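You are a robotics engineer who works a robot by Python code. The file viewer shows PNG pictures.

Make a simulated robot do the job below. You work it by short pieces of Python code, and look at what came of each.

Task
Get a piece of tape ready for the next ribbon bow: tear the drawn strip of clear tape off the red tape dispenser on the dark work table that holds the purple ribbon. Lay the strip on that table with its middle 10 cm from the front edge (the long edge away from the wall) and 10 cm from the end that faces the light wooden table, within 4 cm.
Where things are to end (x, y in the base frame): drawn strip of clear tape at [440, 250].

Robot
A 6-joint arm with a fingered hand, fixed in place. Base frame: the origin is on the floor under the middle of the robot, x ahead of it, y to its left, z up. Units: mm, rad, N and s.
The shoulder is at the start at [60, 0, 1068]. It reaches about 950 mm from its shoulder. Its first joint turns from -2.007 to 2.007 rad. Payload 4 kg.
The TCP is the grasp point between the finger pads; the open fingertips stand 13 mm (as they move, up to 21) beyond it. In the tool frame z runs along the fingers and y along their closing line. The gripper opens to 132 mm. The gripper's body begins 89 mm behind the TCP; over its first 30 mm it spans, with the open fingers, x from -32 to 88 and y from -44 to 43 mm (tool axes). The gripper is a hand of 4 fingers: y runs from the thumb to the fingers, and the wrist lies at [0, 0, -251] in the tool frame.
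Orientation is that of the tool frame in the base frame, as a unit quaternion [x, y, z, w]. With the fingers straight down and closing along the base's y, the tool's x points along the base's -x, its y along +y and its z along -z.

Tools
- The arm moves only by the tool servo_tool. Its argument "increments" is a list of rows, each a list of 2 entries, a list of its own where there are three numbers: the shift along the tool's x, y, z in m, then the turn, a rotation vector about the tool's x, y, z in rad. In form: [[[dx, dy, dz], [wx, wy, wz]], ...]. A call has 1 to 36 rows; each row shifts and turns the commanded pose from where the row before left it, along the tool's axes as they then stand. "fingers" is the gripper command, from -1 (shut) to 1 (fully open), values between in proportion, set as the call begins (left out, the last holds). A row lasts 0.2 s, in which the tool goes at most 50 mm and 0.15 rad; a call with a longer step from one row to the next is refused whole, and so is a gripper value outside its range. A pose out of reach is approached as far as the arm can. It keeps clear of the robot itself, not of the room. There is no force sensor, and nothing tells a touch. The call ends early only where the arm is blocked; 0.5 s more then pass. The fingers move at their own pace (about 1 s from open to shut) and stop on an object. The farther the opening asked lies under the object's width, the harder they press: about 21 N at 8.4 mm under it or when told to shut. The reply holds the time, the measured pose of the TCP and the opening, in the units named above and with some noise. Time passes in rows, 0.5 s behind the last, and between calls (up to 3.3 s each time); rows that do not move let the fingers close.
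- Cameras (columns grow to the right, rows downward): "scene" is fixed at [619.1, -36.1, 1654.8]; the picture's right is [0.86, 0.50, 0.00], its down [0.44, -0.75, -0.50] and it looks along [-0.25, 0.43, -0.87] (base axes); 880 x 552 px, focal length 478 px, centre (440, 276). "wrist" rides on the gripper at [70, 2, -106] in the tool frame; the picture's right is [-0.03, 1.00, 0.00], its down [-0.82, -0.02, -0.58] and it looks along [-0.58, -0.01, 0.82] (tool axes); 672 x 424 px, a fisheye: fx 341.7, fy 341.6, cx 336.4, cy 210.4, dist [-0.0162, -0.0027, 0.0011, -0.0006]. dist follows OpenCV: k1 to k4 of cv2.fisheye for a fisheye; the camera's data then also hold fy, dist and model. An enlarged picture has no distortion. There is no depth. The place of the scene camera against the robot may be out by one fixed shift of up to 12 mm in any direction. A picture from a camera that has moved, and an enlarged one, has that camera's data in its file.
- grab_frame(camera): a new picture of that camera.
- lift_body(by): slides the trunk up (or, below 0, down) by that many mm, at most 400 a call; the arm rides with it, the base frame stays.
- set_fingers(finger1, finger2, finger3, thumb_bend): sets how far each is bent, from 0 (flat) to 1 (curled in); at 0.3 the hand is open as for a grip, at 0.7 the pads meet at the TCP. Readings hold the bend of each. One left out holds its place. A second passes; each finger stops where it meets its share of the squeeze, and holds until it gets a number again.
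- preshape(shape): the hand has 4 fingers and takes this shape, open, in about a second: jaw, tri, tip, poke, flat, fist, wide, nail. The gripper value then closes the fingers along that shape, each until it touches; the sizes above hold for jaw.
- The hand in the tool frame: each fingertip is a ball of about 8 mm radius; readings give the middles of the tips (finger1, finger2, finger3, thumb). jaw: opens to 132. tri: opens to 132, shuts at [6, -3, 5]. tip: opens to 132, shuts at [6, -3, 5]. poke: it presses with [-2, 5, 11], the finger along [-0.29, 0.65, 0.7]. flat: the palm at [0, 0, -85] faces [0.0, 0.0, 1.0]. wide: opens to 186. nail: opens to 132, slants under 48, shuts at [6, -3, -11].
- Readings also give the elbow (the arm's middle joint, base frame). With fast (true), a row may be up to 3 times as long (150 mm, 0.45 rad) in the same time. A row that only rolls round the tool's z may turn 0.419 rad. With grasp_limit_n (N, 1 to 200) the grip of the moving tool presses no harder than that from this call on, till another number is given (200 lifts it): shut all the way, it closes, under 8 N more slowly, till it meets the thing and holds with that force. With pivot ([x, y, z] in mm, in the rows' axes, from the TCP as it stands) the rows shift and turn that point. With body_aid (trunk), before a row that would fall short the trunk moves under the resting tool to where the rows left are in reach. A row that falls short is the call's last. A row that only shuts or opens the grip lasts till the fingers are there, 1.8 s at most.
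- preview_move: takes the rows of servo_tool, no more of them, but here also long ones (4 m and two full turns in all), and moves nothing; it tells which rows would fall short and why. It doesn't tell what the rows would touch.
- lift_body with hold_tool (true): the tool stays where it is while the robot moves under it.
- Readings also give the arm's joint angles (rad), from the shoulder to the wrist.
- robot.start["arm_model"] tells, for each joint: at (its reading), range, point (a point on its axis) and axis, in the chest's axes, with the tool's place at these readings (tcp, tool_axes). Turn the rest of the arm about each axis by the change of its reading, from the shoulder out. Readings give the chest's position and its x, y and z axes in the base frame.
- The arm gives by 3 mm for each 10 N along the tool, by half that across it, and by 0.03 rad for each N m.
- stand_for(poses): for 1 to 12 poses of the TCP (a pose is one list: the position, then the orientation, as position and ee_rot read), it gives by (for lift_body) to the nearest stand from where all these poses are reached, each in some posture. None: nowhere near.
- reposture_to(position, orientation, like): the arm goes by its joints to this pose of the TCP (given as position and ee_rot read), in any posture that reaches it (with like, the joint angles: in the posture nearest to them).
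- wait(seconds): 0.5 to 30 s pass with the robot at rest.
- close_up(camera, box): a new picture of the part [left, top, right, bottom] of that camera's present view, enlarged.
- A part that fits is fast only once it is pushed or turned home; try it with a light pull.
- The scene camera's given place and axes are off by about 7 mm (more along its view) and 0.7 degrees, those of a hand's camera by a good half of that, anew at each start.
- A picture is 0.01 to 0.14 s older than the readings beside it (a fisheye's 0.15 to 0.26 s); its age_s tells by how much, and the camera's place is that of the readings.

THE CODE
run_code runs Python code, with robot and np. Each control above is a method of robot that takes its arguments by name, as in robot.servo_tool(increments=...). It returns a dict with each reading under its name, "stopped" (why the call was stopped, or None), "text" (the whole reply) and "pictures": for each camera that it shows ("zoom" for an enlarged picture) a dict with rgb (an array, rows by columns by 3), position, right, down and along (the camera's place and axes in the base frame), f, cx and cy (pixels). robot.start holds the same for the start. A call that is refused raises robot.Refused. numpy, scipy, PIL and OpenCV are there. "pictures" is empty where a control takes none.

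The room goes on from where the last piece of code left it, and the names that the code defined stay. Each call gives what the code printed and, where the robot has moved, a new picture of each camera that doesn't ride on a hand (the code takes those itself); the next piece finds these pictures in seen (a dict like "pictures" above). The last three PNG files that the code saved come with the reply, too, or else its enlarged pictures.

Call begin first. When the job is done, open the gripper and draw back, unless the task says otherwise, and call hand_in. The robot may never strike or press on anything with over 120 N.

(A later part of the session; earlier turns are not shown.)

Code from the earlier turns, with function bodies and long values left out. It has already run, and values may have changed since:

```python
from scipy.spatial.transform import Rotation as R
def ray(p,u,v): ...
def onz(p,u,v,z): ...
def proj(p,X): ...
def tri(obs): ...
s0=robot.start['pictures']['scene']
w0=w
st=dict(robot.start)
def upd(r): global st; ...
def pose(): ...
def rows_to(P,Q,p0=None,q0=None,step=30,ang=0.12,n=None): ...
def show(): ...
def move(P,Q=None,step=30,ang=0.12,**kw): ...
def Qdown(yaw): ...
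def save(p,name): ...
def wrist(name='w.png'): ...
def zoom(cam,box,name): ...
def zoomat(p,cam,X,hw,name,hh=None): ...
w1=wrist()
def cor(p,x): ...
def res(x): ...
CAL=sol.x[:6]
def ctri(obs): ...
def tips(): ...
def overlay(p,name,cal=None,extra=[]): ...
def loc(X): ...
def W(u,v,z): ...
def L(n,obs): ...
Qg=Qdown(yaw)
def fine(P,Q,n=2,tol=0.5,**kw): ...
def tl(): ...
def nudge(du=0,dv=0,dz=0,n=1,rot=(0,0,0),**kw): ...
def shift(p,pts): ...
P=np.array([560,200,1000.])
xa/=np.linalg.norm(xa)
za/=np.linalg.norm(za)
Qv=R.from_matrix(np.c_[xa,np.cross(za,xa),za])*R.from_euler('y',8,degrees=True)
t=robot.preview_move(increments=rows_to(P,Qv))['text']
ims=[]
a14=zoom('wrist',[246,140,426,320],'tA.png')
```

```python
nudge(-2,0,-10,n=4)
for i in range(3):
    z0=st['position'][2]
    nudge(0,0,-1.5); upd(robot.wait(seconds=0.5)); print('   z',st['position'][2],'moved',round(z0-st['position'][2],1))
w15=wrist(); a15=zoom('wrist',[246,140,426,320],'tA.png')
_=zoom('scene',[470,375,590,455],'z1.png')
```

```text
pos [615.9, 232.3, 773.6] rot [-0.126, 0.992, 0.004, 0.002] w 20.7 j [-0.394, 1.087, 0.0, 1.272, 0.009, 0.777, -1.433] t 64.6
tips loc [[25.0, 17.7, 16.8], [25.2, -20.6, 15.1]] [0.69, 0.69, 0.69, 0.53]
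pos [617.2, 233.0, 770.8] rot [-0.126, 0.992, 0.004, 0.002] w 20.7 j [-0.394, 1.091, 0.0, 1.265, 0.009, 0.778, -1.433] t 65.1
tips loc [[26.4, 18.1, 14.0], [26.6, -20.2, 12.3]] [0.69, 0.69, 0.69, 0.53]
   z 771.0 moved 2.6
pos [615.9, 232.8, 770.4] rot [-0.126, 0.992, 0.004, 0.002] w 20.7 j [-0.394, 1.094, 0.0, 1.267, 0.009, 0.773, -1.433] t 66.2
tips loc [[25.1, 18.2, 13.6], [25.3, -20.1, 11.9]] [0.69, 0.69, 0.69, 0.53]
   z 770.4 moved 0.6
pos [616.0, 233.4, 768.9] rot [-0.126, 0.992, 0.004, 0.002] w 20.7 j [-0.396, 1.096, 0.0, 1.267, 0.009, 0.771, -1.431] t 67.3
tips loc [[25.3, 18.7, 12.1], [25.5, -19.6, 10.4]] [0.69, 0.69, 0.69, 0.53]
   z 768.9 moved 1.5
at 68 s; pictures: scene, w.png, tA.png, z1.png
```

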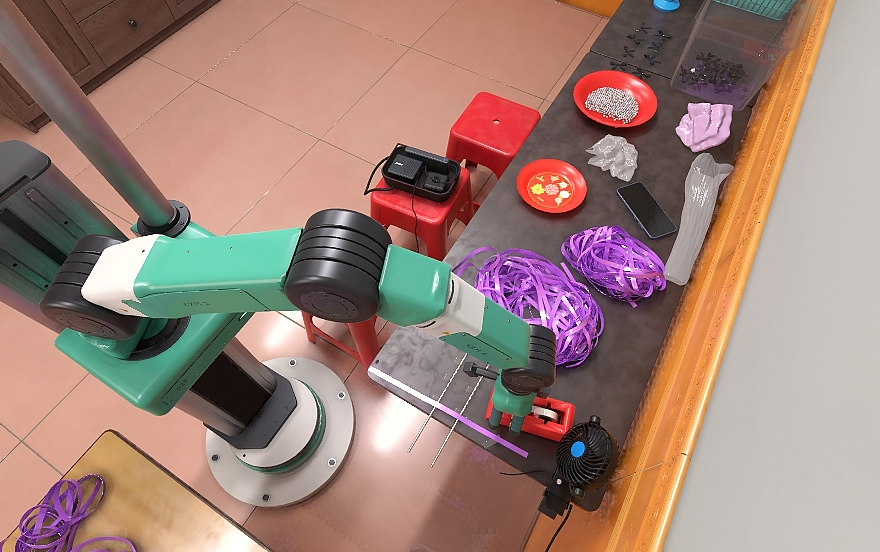

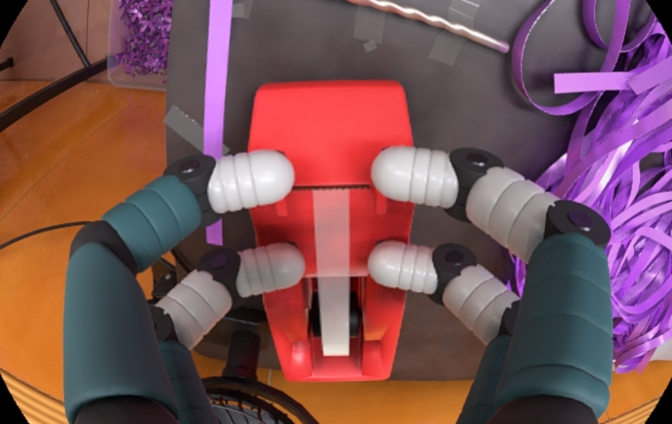

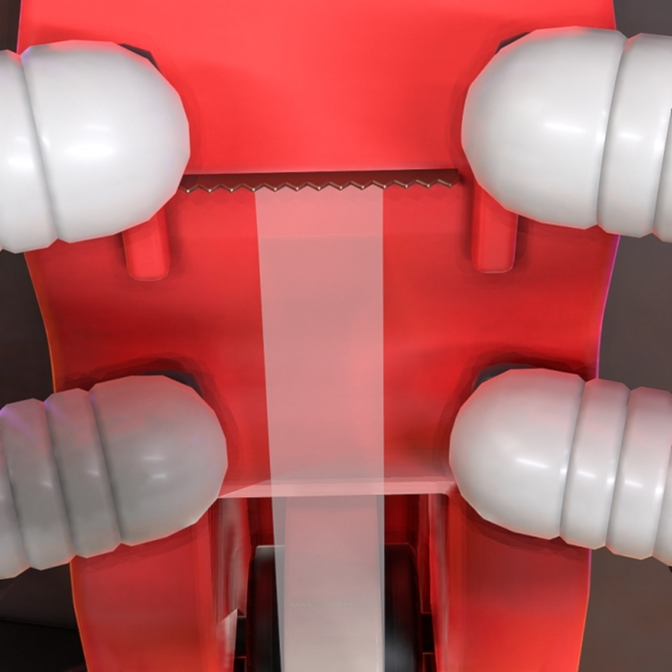

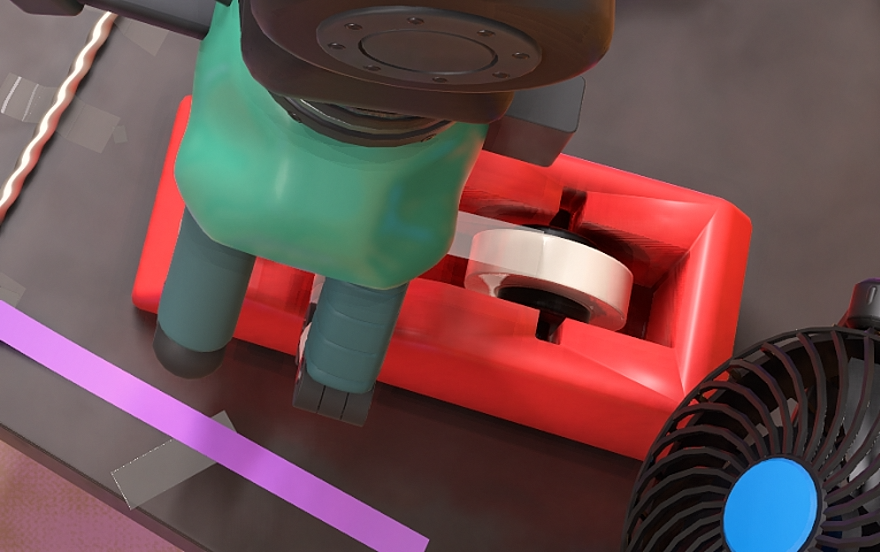

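```python
for i in range(4):
    z0=st['position'][2]
    nudge(0,-1 if i==0 else 0,-1.2); upd(robot.wait(seconds=0.5)); d=z0-st['position'][2]; print('   z',st['position'][2],'moved',round(d,1))
    if d<0.4 and i>0: break
w15=wrist(); a15=zoom('wrist',[246,140,426,320],'tA.png')
print(st['fingertips'])
```

```text
pos [615.2, 230.6, 767.6] rot [-0.126, 0.992, 0.004, 0.002] w 20.7 j [-0.393, 1.096, 0.0, 1.272, 0.009, 0.768, -1.435] t 68.3
tips loc [[23.9, 16.2, 10.8], [24.1, -22.1, 9.1]] [0.69, 0.69, 0.69, 0.53]
   z 767.7 moved 1.2
pos [617.3, 232.5, 766.3] rot [-0.126, 0.992, 0.005, 0.004] w 21.0 j [-0.393, 1.098, 0.0, 1.271, 0.007, 0.766, -1.435] t 69.4
tips loc [[26.3, 17.5, 9.6], [27.4, -20.9, 9.4]] [0.69, 0.69, 0.69, 0.53]
   z 766.1 moved 1.6
pos [617.2, 232.6, 765.9] rot [-0.126, 0.992, 0.005, 0.004] w 21.8 j [-0.393, 1.1, 0.0, 1.271, 0.009, 0.764, -1.435] t 70.3
tips loc [[26.2, 17.6, 9.2], [27.3, -20.7, 9.0]] [0.69, 0.69, 0.69, 0.53]
   z 765.8 moved 0.3
[[18.2, 19.0, -9.2], [-17.5, 19.0, -11.5], [-18.4, -19.4, -11.6], [18.2, -19.1, -10.6]]
at 71 s; pictures: scene, w.png, tA.png
```

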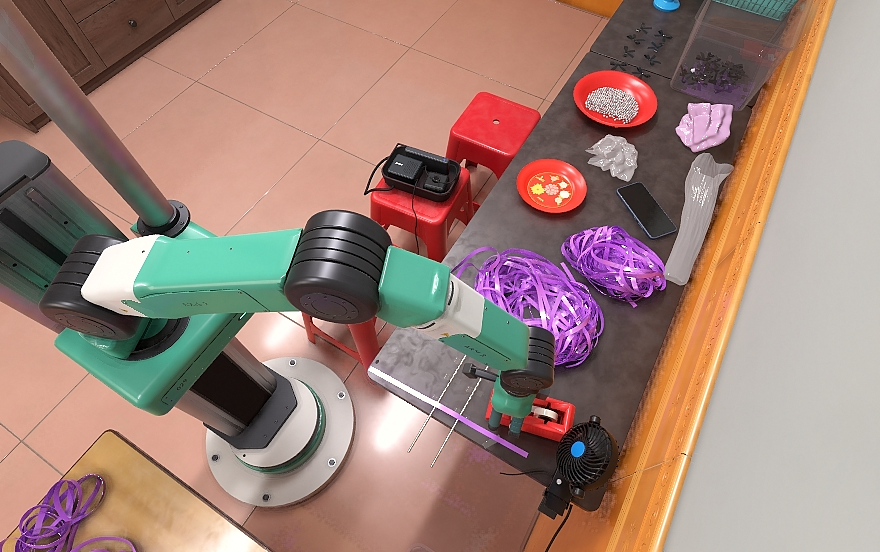

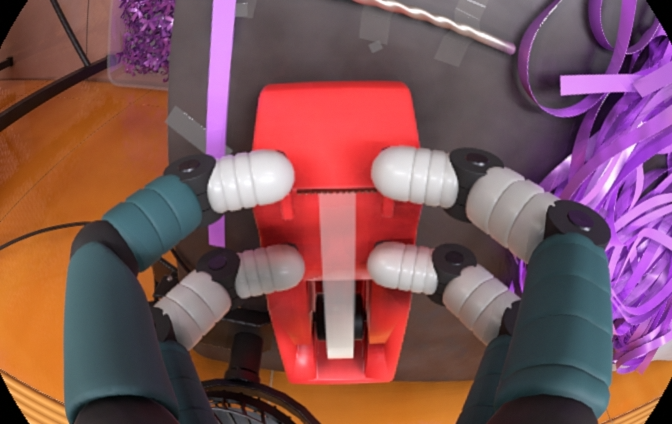

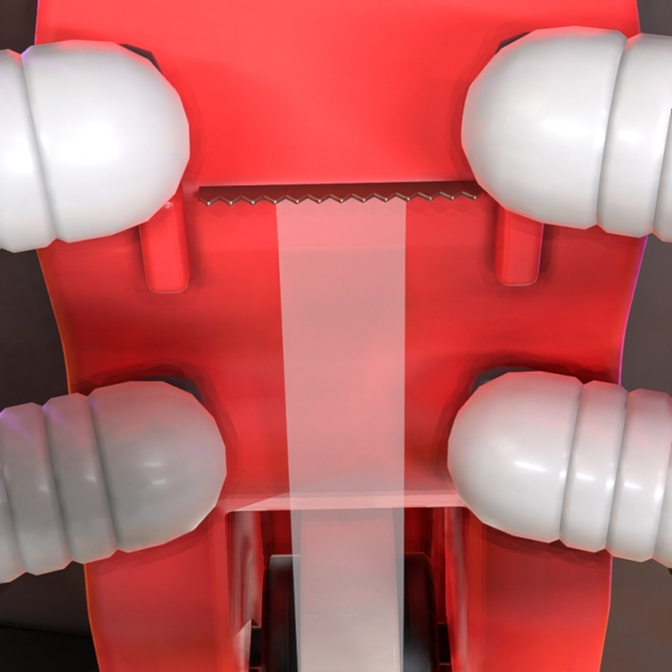

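```python
r=upd(robot.servo_tool(increments=[[[0,0,0],[0,0,0]]]*8,fingers=-1,grasp_limit_n=5));upd(robot.wait(seconds=1));show();tl();print(st['fingertips'])
w16=wrist(); a16=zoom('wrist',[246,170,426,350],'tA.png')
_=zoom('scene',[470,375,590,455],'z1.png')
```

```text
pos [614.9, 230.7, 765.5] rot [-0.125, 0.992, 0.004, 0.004] w 3.0 j [-0.393, 1.1, 0.0, 1.271, 0.009, 0.763, -1.435] t 74.4
tips loc [[24.2, 10.3, 9.5], [24.1, -13.7, 8.3]] [0.76, 0.73, 0.74, 0.86]
[[17.3, 4.1, -11.9], [-18.1, 12.9, -12.2], [-17.9, -11.1, -11.2], [18.1, -7.6, -10.6]]
at 74 s; pictures: scene, w.png, tA.png, z1.png
```

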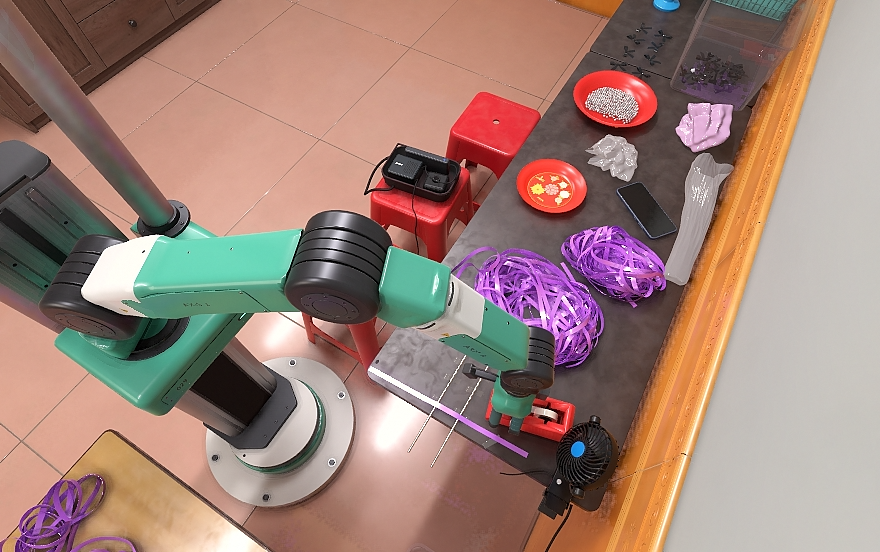

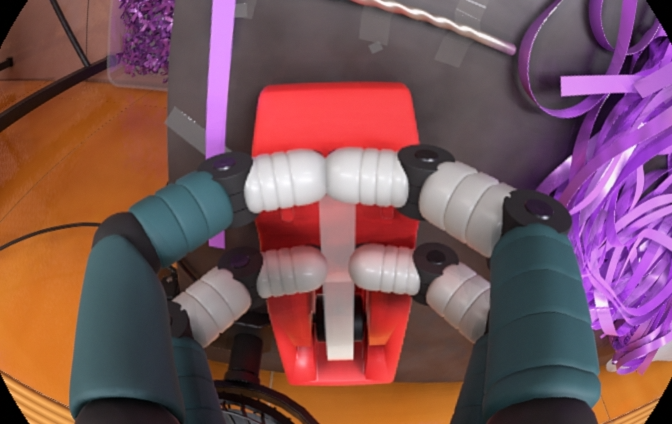

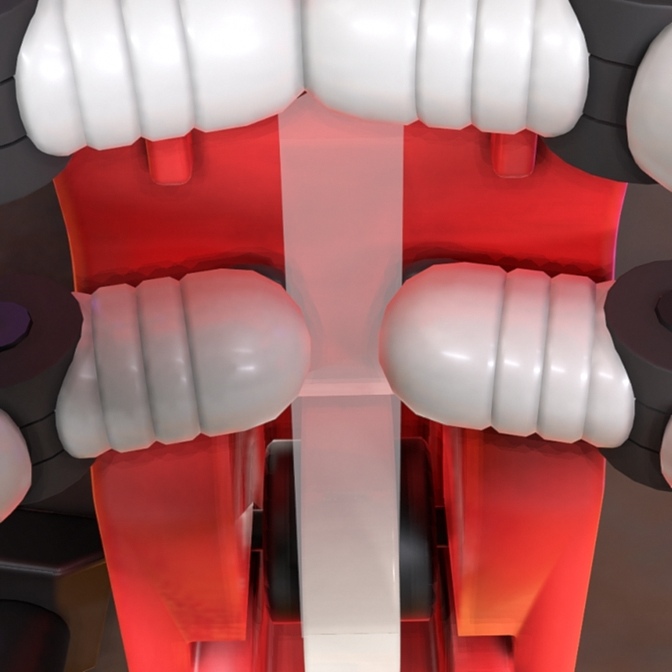

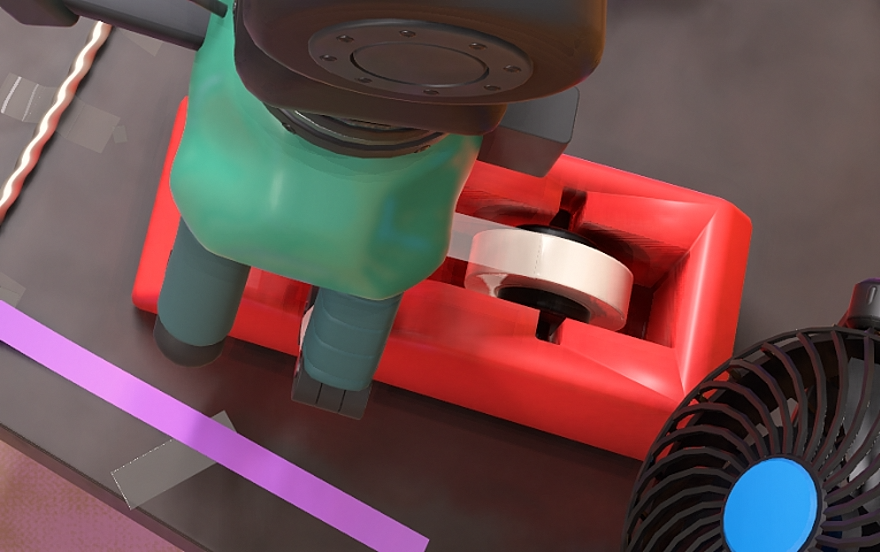

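```python
nudge(0,0,4,n=4);upd(robot.wait(seconds=0.5));show();print(st['fingertips'])
w17=wrist(); a17=zoom('wrist',[246,170,426,350],'tA.png')
_=zoom('scene',[470,375,590,455],'z1.png')
```

```text
pos [616.6, 232.7, 770.5] rot [-0.125, 0.992, 0.004, 0.004] w 2.6 j [-0.393, 1.094, 0.0, 1.269, 0.009, 0.771, -1.435] t 75.7
tips loc [[27.2, 10.1, 13.5], [26.6, -11.5, 14.5]] [0.76, 0.73, 0.74, 0.86]
pos [616.6, 232.7, 770.4] rot [-0.125, 0.992, 0.004, 0.004] w 2.6 j [-0.393, 1.094, 0.0, 1.269, 0.009, 0.771, -1.435] t 76.2
[[17.3, 4.1, -11.9], [-18.9, 11.2, -11.3], [-18.3, -10.4, -12.4], [18.1, -7.6, -10.6]]
at 76 s; pictures: scene, w.png, tA.png, z1.png
```

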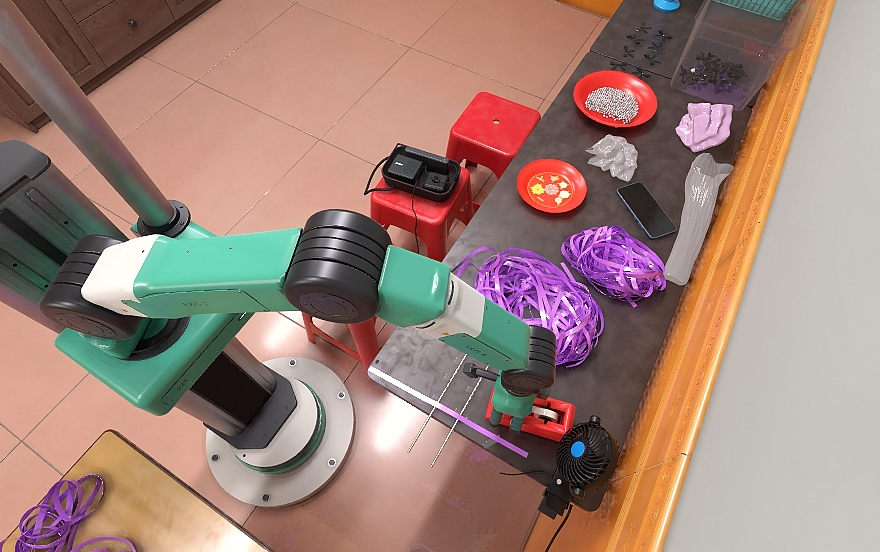

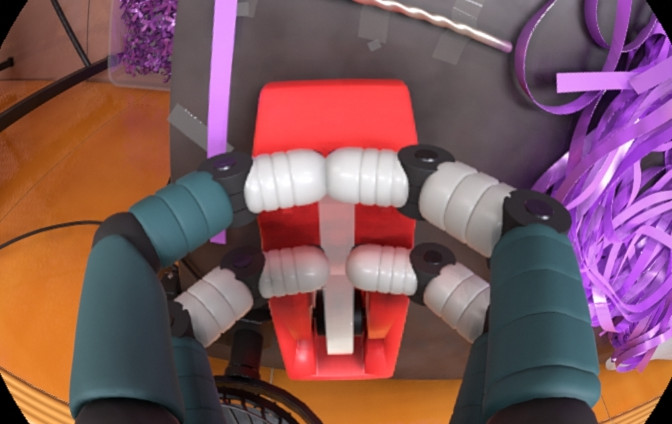

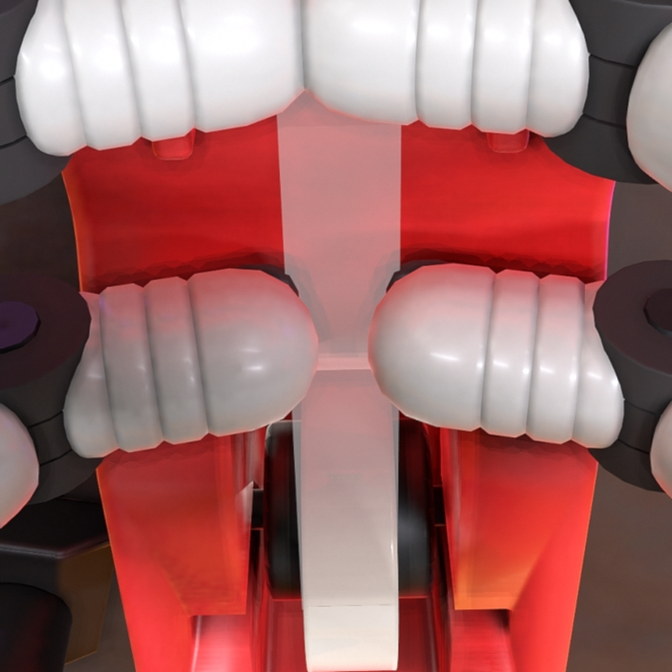

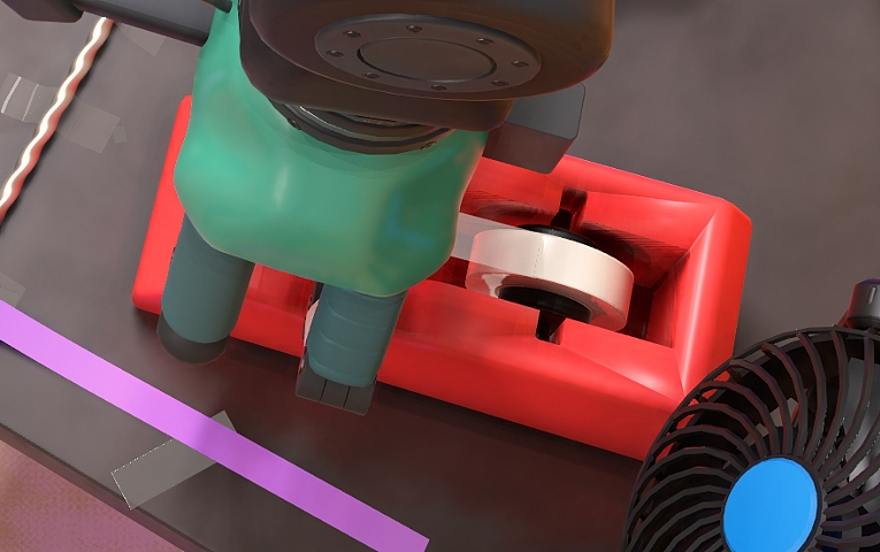

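```python
nudge(0,0,4,n=4);upd(robot.wait(seconds=0.5));show();print(st['fingertips'])
w18=wrist(); a18=zoom('wrist',[246,190,426,370],'tA.png')
_=zoom('scene',[470,375,590,455],'z1.png')
```

```text
pos [616.4, 231.9, 772.5] rot [-0.125, 0.992, 0.004, 0.004] w 2.2 j [-0.393, 1.087, 0.0, 1.271, 0.009, 0.777, -1.435] t 77.4
tips loc [[26.5, 9.2, 15.4], [26.2, -11.3, 16.4]] [0.76, 0.74, 0.74, 0.86]
pos [616.4, 231.8, 772.4] rot [-0.125, 0.992, 0.004, 0.004] w 1.6 j [-0.393, 1.089, 0.0, 1.271, 0.009, 0.777, -1.435] t 77.9
[[17.3, 4.1, -11.9], [-18.6, 11.0, -11.2], [-18.3, -9.4, -12.3], [18.1, -7.6, -10.6]]
at 78 s; pictures: scene, w.png, tA.png, z1.png
```

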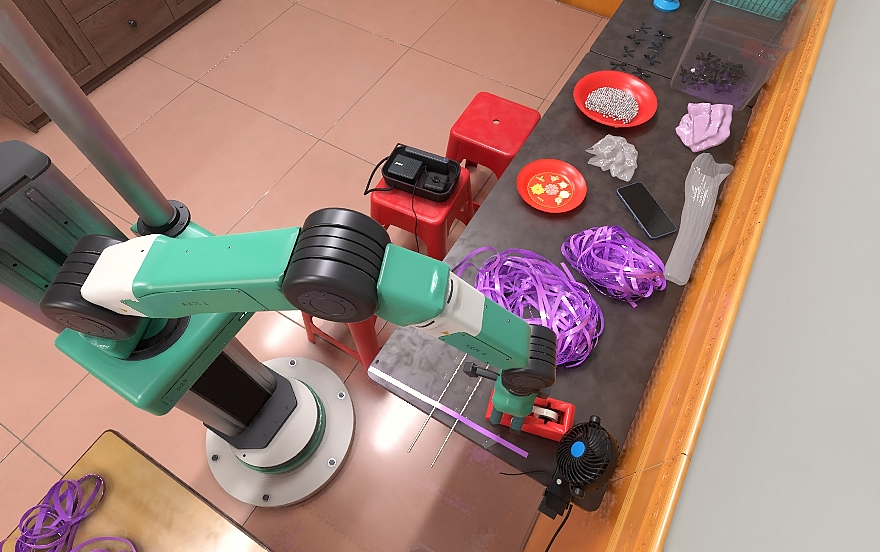

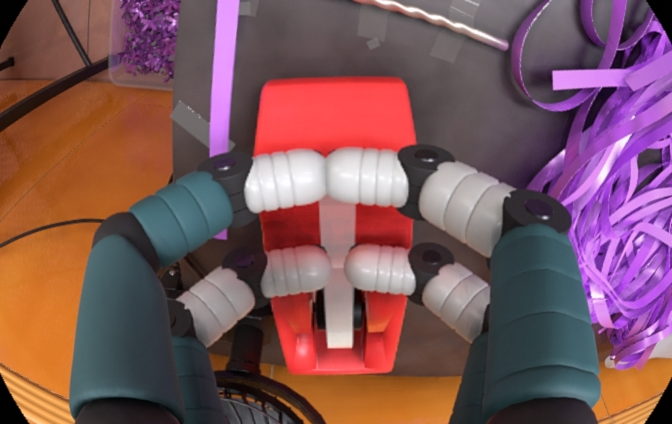

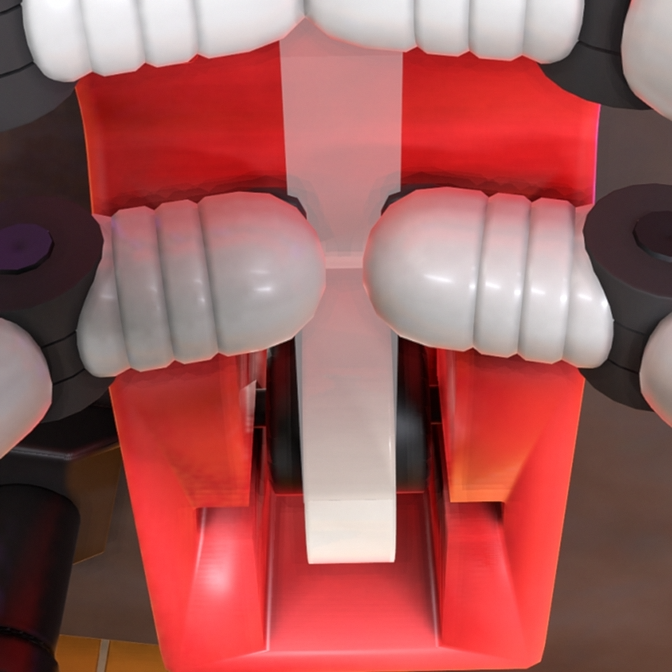

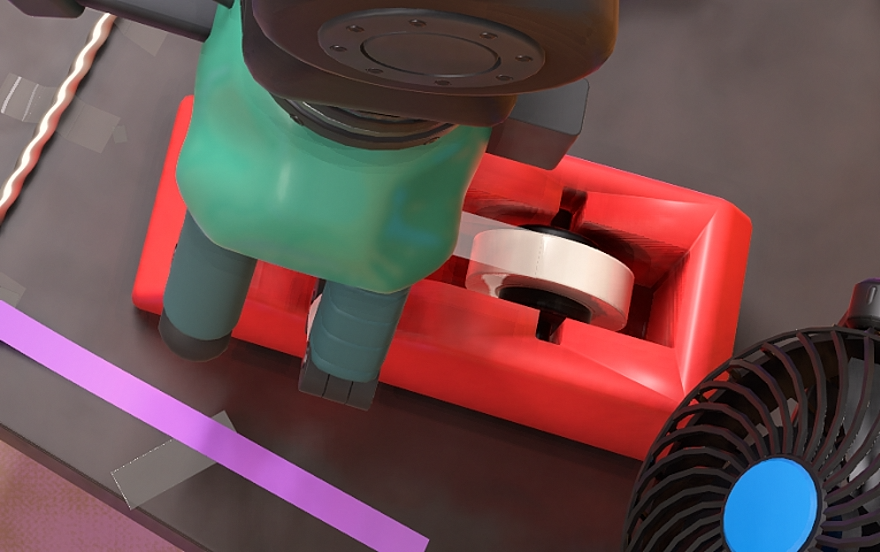

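```python
nudge(0,0,6,n=6);upd(robot.wait(seconds=0.5));show();print(st['fingertips'])
w19=wrist(); a19=zoom('wrist',[246,190,426,370],'tA.png')
_=zoom('scene',[470,375,590,455],'z1.png')
```

```text
pos [616.0, 230.5, 779.2] rot [-0.125, 0.992, 0.004, 0.002] w 1.5 j [-0.393, 1.077, 0.0, 1.274, 0.009, 0.785, -1.435] t 79.4
tips loc [[25.8, 7.9, 22.1], [25.5, -12.5, 23.0]] [0.76, 0.74, 0.74, 0.87]
pos [616.0, 230.4, 779.2] rot [-0.125, 0.992, 0.004, 0.002] w 1.5 j [-0.393, 1.077, 0.0, 1.274, 0.009, 0.785, -1.435] t 79.9
[[17.3, 4.1, -11.9], [-18.6, 11.0, -11.2], [-18.3, -9.4, -12.3], [18.1, -7.6, -10.6]]
at 80 s; pictures: scene, w.png, tA.png, z1.png
```

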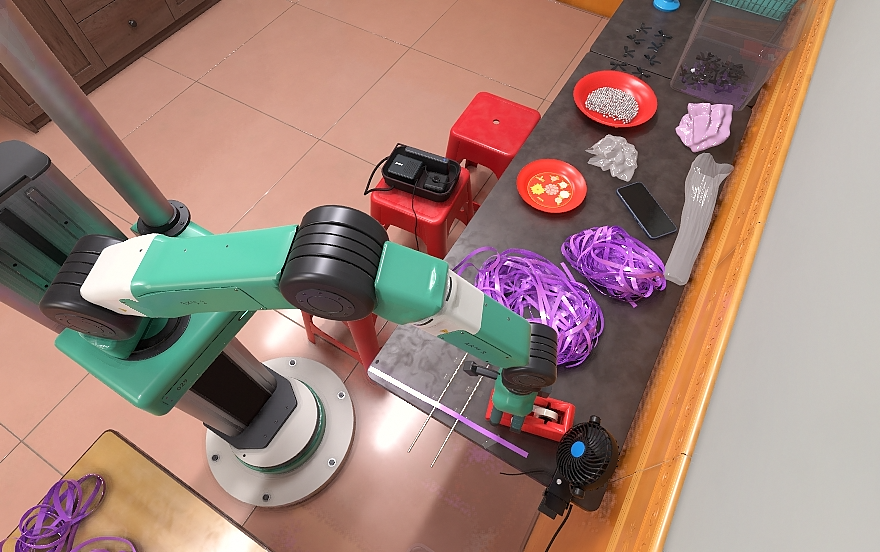

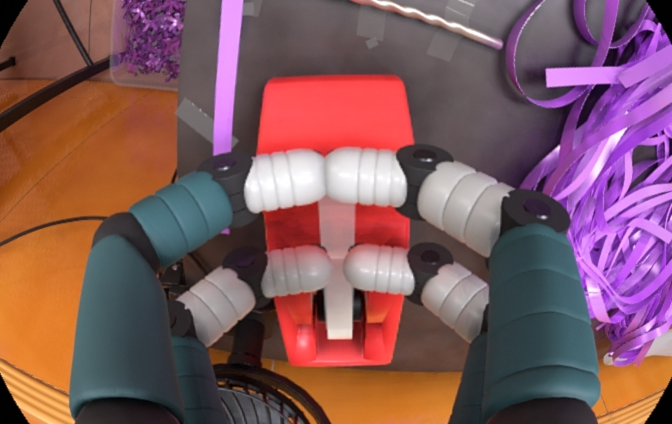

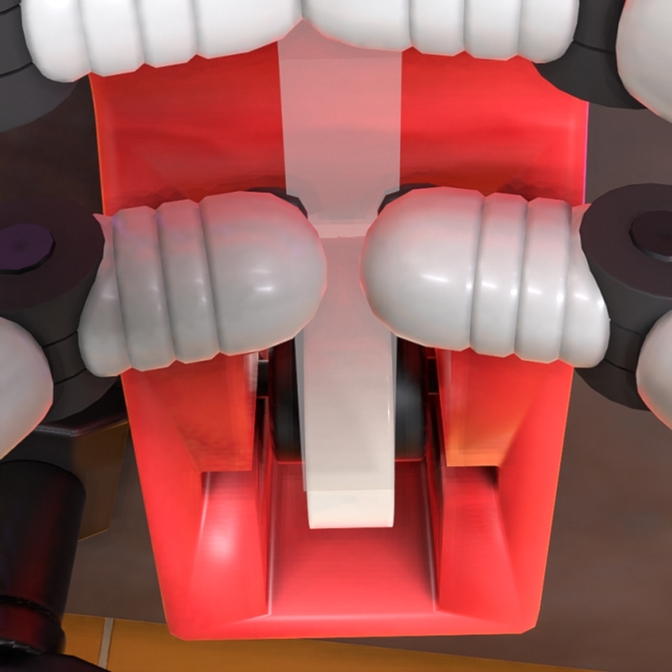

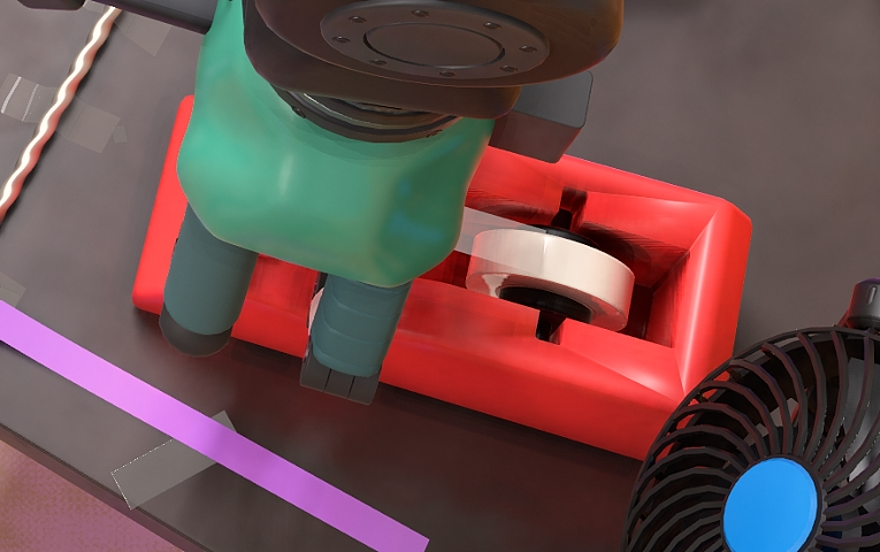

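```python
nudge(0,0,25,n=8);upd(robot.wait(seconds=0.5));show();print(st['fingertips'])
w20=wrist(); a20=zoom('wrist',[246,190,426,370],'tA.png')
_=zoom('scene',[470,375,590,455],'z1.png')
```

```text
pos [614.6, 230.8, 803.6] rot [-0.125, 0.992, 0.004, 0.002] w 1.5 j [-0.393, 1.033, 0.0, 1.279, 0.007, 0.822, -1.435] t 81.9
tips loc [[24.5, 8.5, 46.5], [24.2, -11.9, 47.4]] [0.76, 0.74, 0.74, 0.87]
pos [614.8, 230.9, 803.4] rot [-0.125, 0.992, 0.004, 0.002] w 1.5 j [-0.393, 1.033, 0.0, 1.279, 0.007, 0.822, -1.435] t 82.4
[[17.3, 4.1, -11.9], [-18.6, 11.0, -11.2], [-18.3, -9.4, -12.3], [18.1, -7.6, -10.6]]
at 82 s; pictures: scene, w.png, tA.png, z1.png
```

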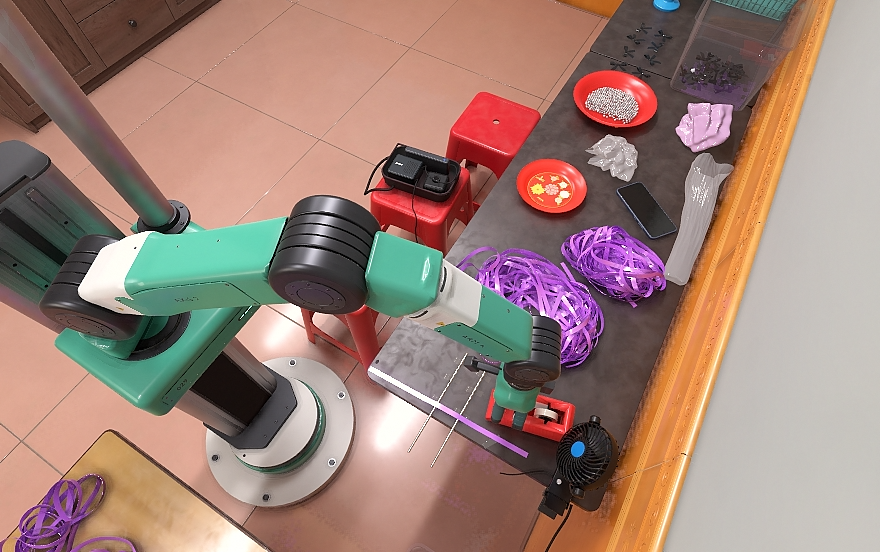

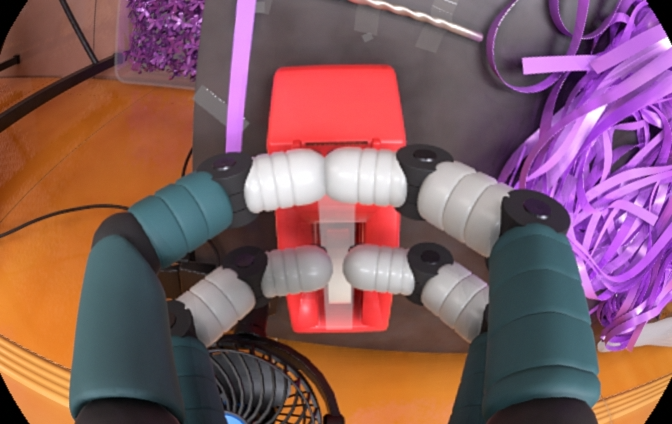

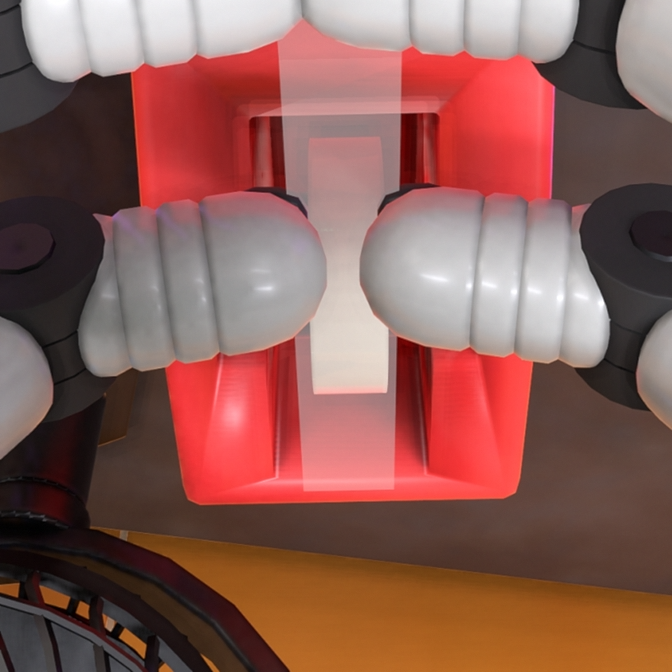

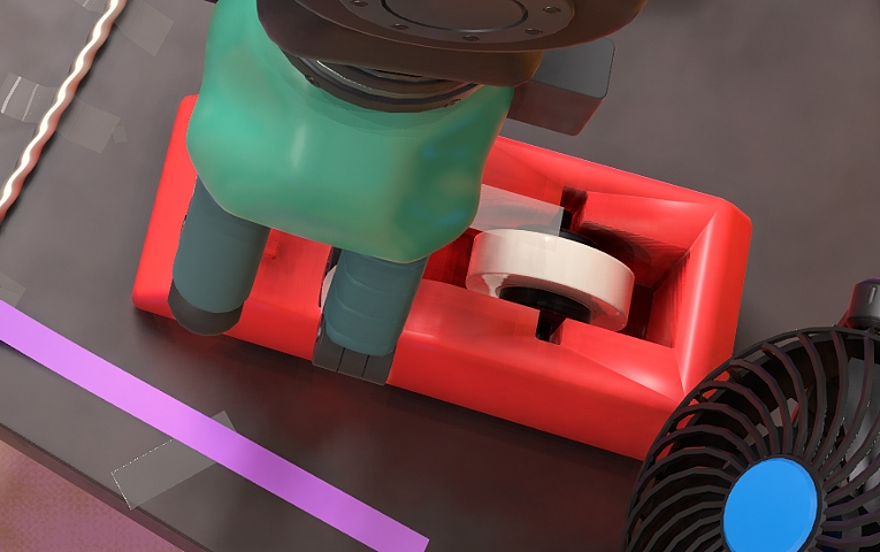

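```python
c=cor(a20,CAL);o,d1=ray(c,304,491);o,d2=ray(c,395,489);D=12/np.linalg.norm(d1-d2);p,q=pose()
print('rear end in tool',q.inv().apply(o+D*(d1+d2)/2-p))
move([600,232,825],Qg,step=8)
move([500,238,825],Qg,step=12)
upd(robot.wait(seconds=0.5));w21=wrist('w21.png')
move([410,242.4,825],Qg,step=12)
upd(robot.wait(seconds=0.5));w22=wrist('w22.png'); a22=zoom('wrist',[246,190,426,370],'tA.png')
```

```text
rear end in tool [-67.74    1.697  -6.145]
pos [600.9, 232.8, 823.4] rot [-0.125, 0.992, -0.001, 0.001] w 1.5 j [-0.408, 0.969, 0.0, 1.347, -0.005, 0.824, -1.41] t 83.6
pos [499.3, 237.2, 825.1] rot [-0.121, 0.993, -0.002, 0.002] w 1.5 j [-0.497, 0.796, 0.0, 1.77, -0.009, 0.574, -1.307] t 85.8
pos [409.3, 242.4, 828.3] rot [-0.127, 0.992, 0.001, -0.001] w 1.7 j [-0.604, 0.686, 0.0, 2.054, 0.007, 0.405, -1.225] t 88.3
at 89 s; pictures: scene, w21.png, w22.png, tA.png
```

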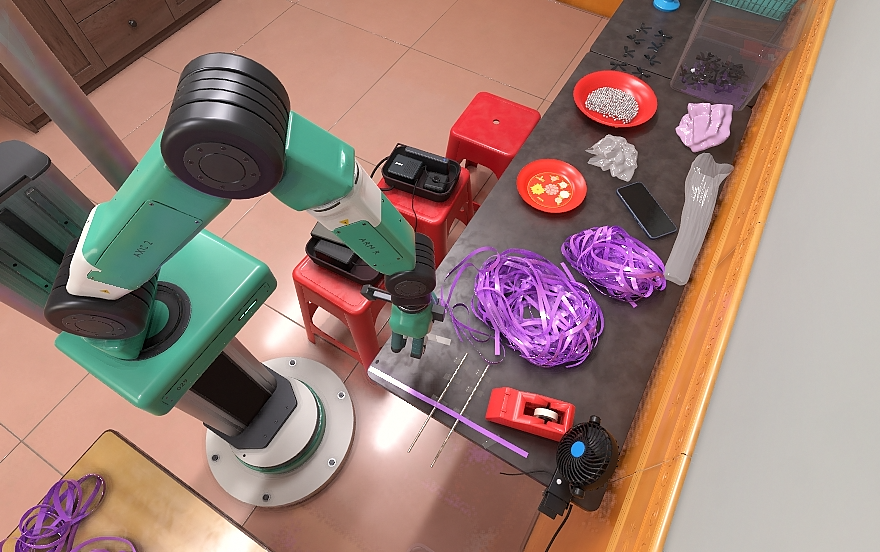

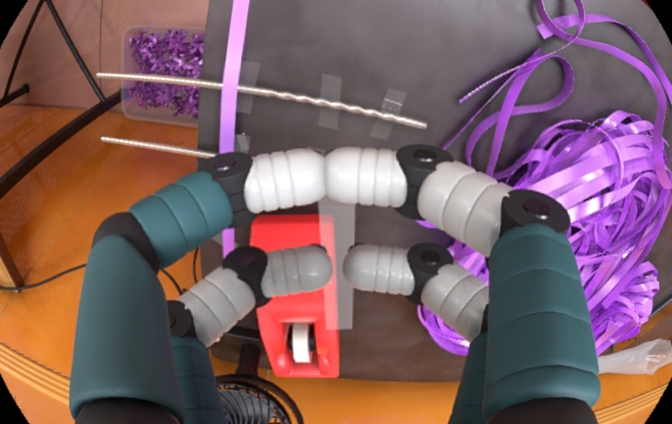

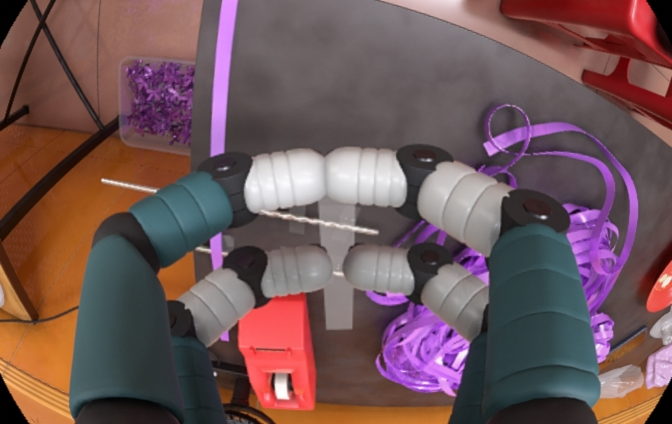

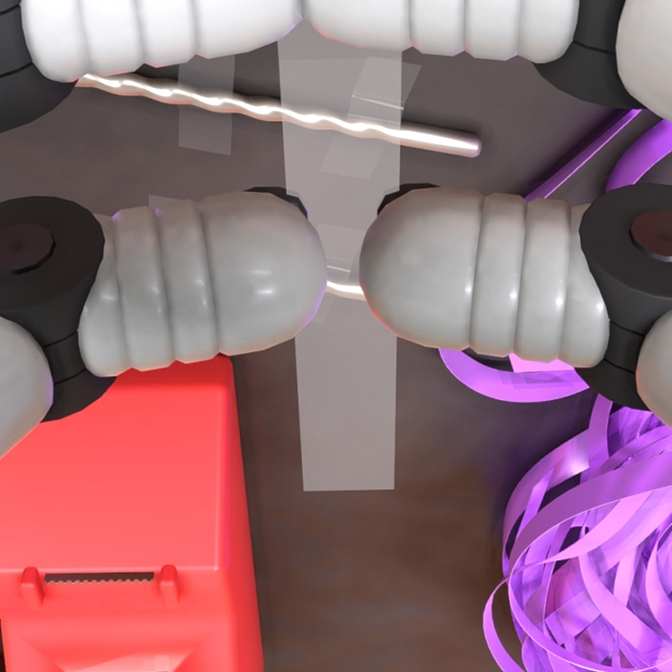

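```python
print('rod1 tip',ctri([(w21,427,126),(w22,378,232),(w1,391,26),(w0,287,213)]))
print('patch',ctri([(w21,319,127),(a22,180,148)]),ctri([(w21,337,129),(a22,231,155)]))
c=cor(w22,CAL)
for uv in ((395,1),(500,41),(575,80),(199,30),(193,120)): print(uv,onz(c,*uv,717))
c=cor(w0,CAL)
for uv in ((200,103),(330,93),(450,98),(180,160),(195,210)): print(uv,onz(c,*uv,717))
move([410,242.4,745],Qg,step=10)
upd(robot.wait(seconds=0.5));show();w23=wrist('w23.png'); a23=zoom('wrist',[246,190,426,370],'tA.png')
_=zoom('scene',[355,300,495,410],'z1.png')
```

```text
rod1 tip (array([496.3, 296.5, 724. ]), [1.4, 1.2, 1.6, 1.0])
patch (array([511. , 231.1, 726.3]), [0.1, 0.1]) (array([509.6, 242.3, 727.5]), [0.2, 0.2])
(395, 1) [337.628 261.891 717.   ]
(500, 41) [338.554 334.535 717.   ]
(575, 80) [338.97  406.177 717.   ]
(199, 30) [377.02  149.463 717.   ]
(193, 120) [438.609 151.014 717.   ]
(200, 103) [333.803 203.135 717.   ]
(330, 93) [333.494 361.481 717.   ]
(450, 98) [337.978 505.053 717.   ]
(180, 160) [409.216 157.432 717.   ]
(195, 210) [491.107 159.3   717.   ]
pos [411.6, 243.0, 744.9] rot [-0.121, 0.993, 0.0, -0.004] w 1.7 j [-0.604, 0.887, 0.0, 2.03, 0.016, 0.232, -1.225] t 91.0
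pos [411.6, 243.0, 745.1] rot [-0.121, 0.993, 0.0, -0.004] w 1.7 j [-0.604, 0.887, 0.0, 2.03, 0.016, 0.23, -1.225] t 91.5
at 92 s; pictures: scene, w23.png, tA.png, z1.png
```

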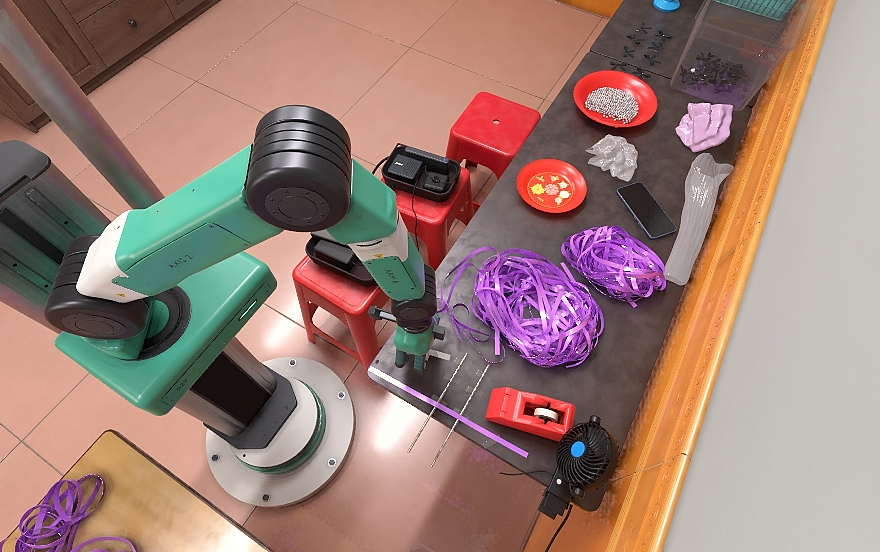

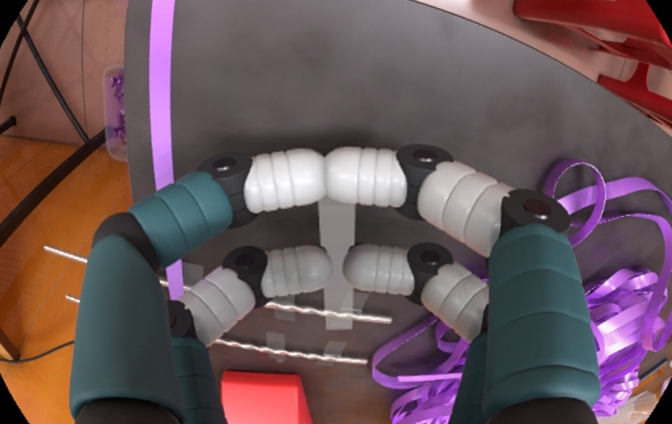

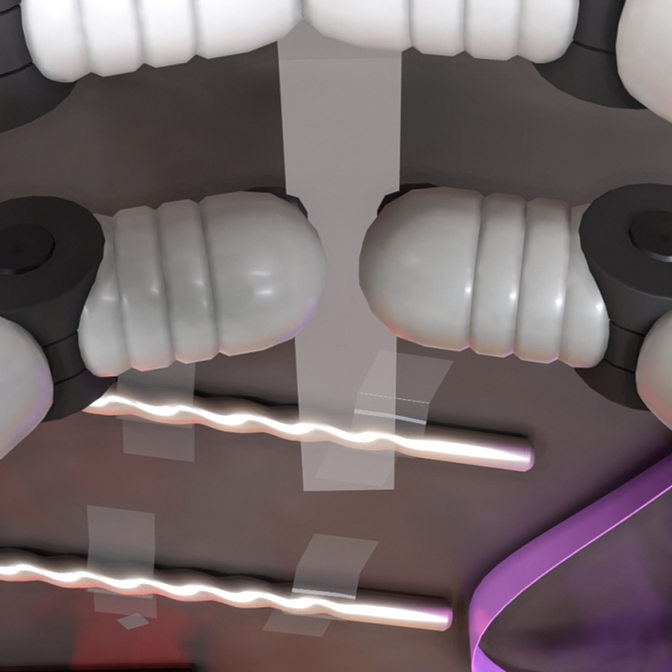

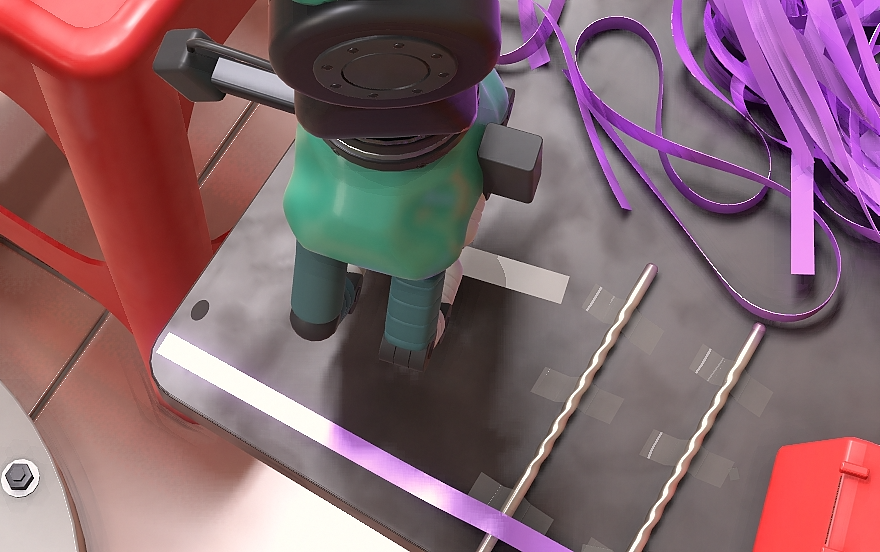

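```python
move([406,242,731],Qg,step=4)
upd(robot.wait(seconds=0.5));show()
zs=[st['position'][2]]
for i in range(12):
    nudge(0,0,-1.5); upd(robot.wait(seconds=0.5)); zs.append(st['position'][2]); print('   z',zs[-1],[t[2] for t in st['fingertips']])
    if len(zs)>2 and zs[-3]-zs[-1]<1.2: break
    if zs[-1]<719: break
w24=wrist('w24.png'); a24=zoom('wrist',[246,190,426,370],'tA.png')
_=zoom('scene',[375,325,475,395],'z1.png')
```

```text
pos [406.8, 241.5, 729.7] rot [-0.126, 0.992, -0.002, 0.002] w 1.7 j [-0.614, 0.916, 0.0, 2.047, -0.035, 0.175, -1.176] t 92.7
pos [406.7, 241.5, 729.9] rot [-0.126, 0.992, -0.002, 0.003] w 1.7 j [-0.614, 0.916, 0.0, 2.047, -0.033, 0.175, -1.176] t 93.2
pos [405.3, 242.0, 728.0] rot [-0.126, 0.992, -0.002, 0.002] w 1.7 j [-0.614, 0.92, 0.0, 2.047, -0.035, 0.173, -1.175] t 93.5
tips loc [[-175.7, 70.9, -29.3], [-175.9, 50.5, -28.1]] [0.76, 0.74, 0.74, 0.87]
   z 728.0 [-11.9, -11.2, -12.3, -10.6]
pos [405.9, 242.9, 727.4] rot [-0.126, 0.992, -0.002, 0.002] w 1.7 j [-0.614, 0.925, 0.0, 2.046, -0.035, 0.169, -1.175] t 94.5
tips loc [[-174.9, 71.6, -29.9], [-175.1, 51.2, -28.7]] [0.76, 0.74, 0.74, 0.87]
   z 727.5 [-11.9, -11.2, -12.3, -10.6]
pos [405.5, 241.4, 725.0] rot [-0.126, 0.992, -0.002, 0.002] w 1.7 j [-0.614, 0.93, 0.0, 2.044, -0.035, 0.166, -1.175] t 95.5
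tips loc [[-175.6, 70.3, -32.3], [-175.8, 49.9, -31.1]] [0.76, 0.74, 0.74, 0.87]
   z 725.2 [-11.9, -11.2, -12.3, -10.6]
pos [406.7, 241.6, 723.2] rot [-0.126, 0.992, -0.002, 0.002] w 1.7 j [-0.614, 0.932, 0.0, 2.042, -0.037, 0.164, -1.173] t 96.6
tips loc [[-174.4, 70.2, -34.1], [-174.6, 49.8, -32.9]] [0.76, 0.74, 0.74, 0.87]
   z 723.2 [-11.9, -11.2, -12.3, -10.6]
pos [406.4, 242.8, 723.7] rot [-0.126, 0.992, -0.002, 0.002] w 1.7 j [-0.614, 0.935, 0.0, 2.042, -0.037, 0.162, -1.173] t 97.5
tips loc [[-174.4, 71.4, -33.6], [-174.6, 51.0, -32.4]] [0.76, 0.74, 0.74, 0.87]
   z 723.5 [-11.9, -11.2, -12.3, -10.6]
pos [407.8, 243.0, 720.5] rot [-0.126, 0.992, -0.002, 0.002] w 1.7 j [-0.614, 0.941, 0.0, 2.04, -0.037, 0.159, -1.173] t 98.5
tips loc [[-173.0, 71.3, -36.8], [-173.2, 50.9, -35.6]] [0.76, 0.74, 0.74, 0.87]
   z 720.7 [-11.9, -11.2, -12.3, -10.6]
pos [405.5, 241.8, 719.7] rot [-0.126, 0.992, -0.002, 0.003] w 1.7 j [-0.614, 0.942, 0.0, 2.04, -0.038, 0.157, -1.171] t 99.5
tips loc [[-175.5, 70.7, -37.6], [-175.8, 50.3, -36.4]] [0.76, 0.74, 0.74, 0.87]
   z 719.5 [-11.9, -11.2, -12.3, -10.6]
pos [406.5, 241.3, 718.3] rot [-0.126, 0.992, -0.002, 0.003] w 1.7 j [-0.614, 0.946, 0.0, 2.039, -0.038, 0.154, -1.171] t 100.5
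tips loc [[-174.7, 69.9, -39.0], [-174.9, 49.5, -37.8]] [0.76, 0.74, 0.74, 0.87]
   z 718.1 [-11.9, -11.2, -12.3, -10.6]
at 101 s; pictures: scene, w24.png, tA.png, z1.png
```

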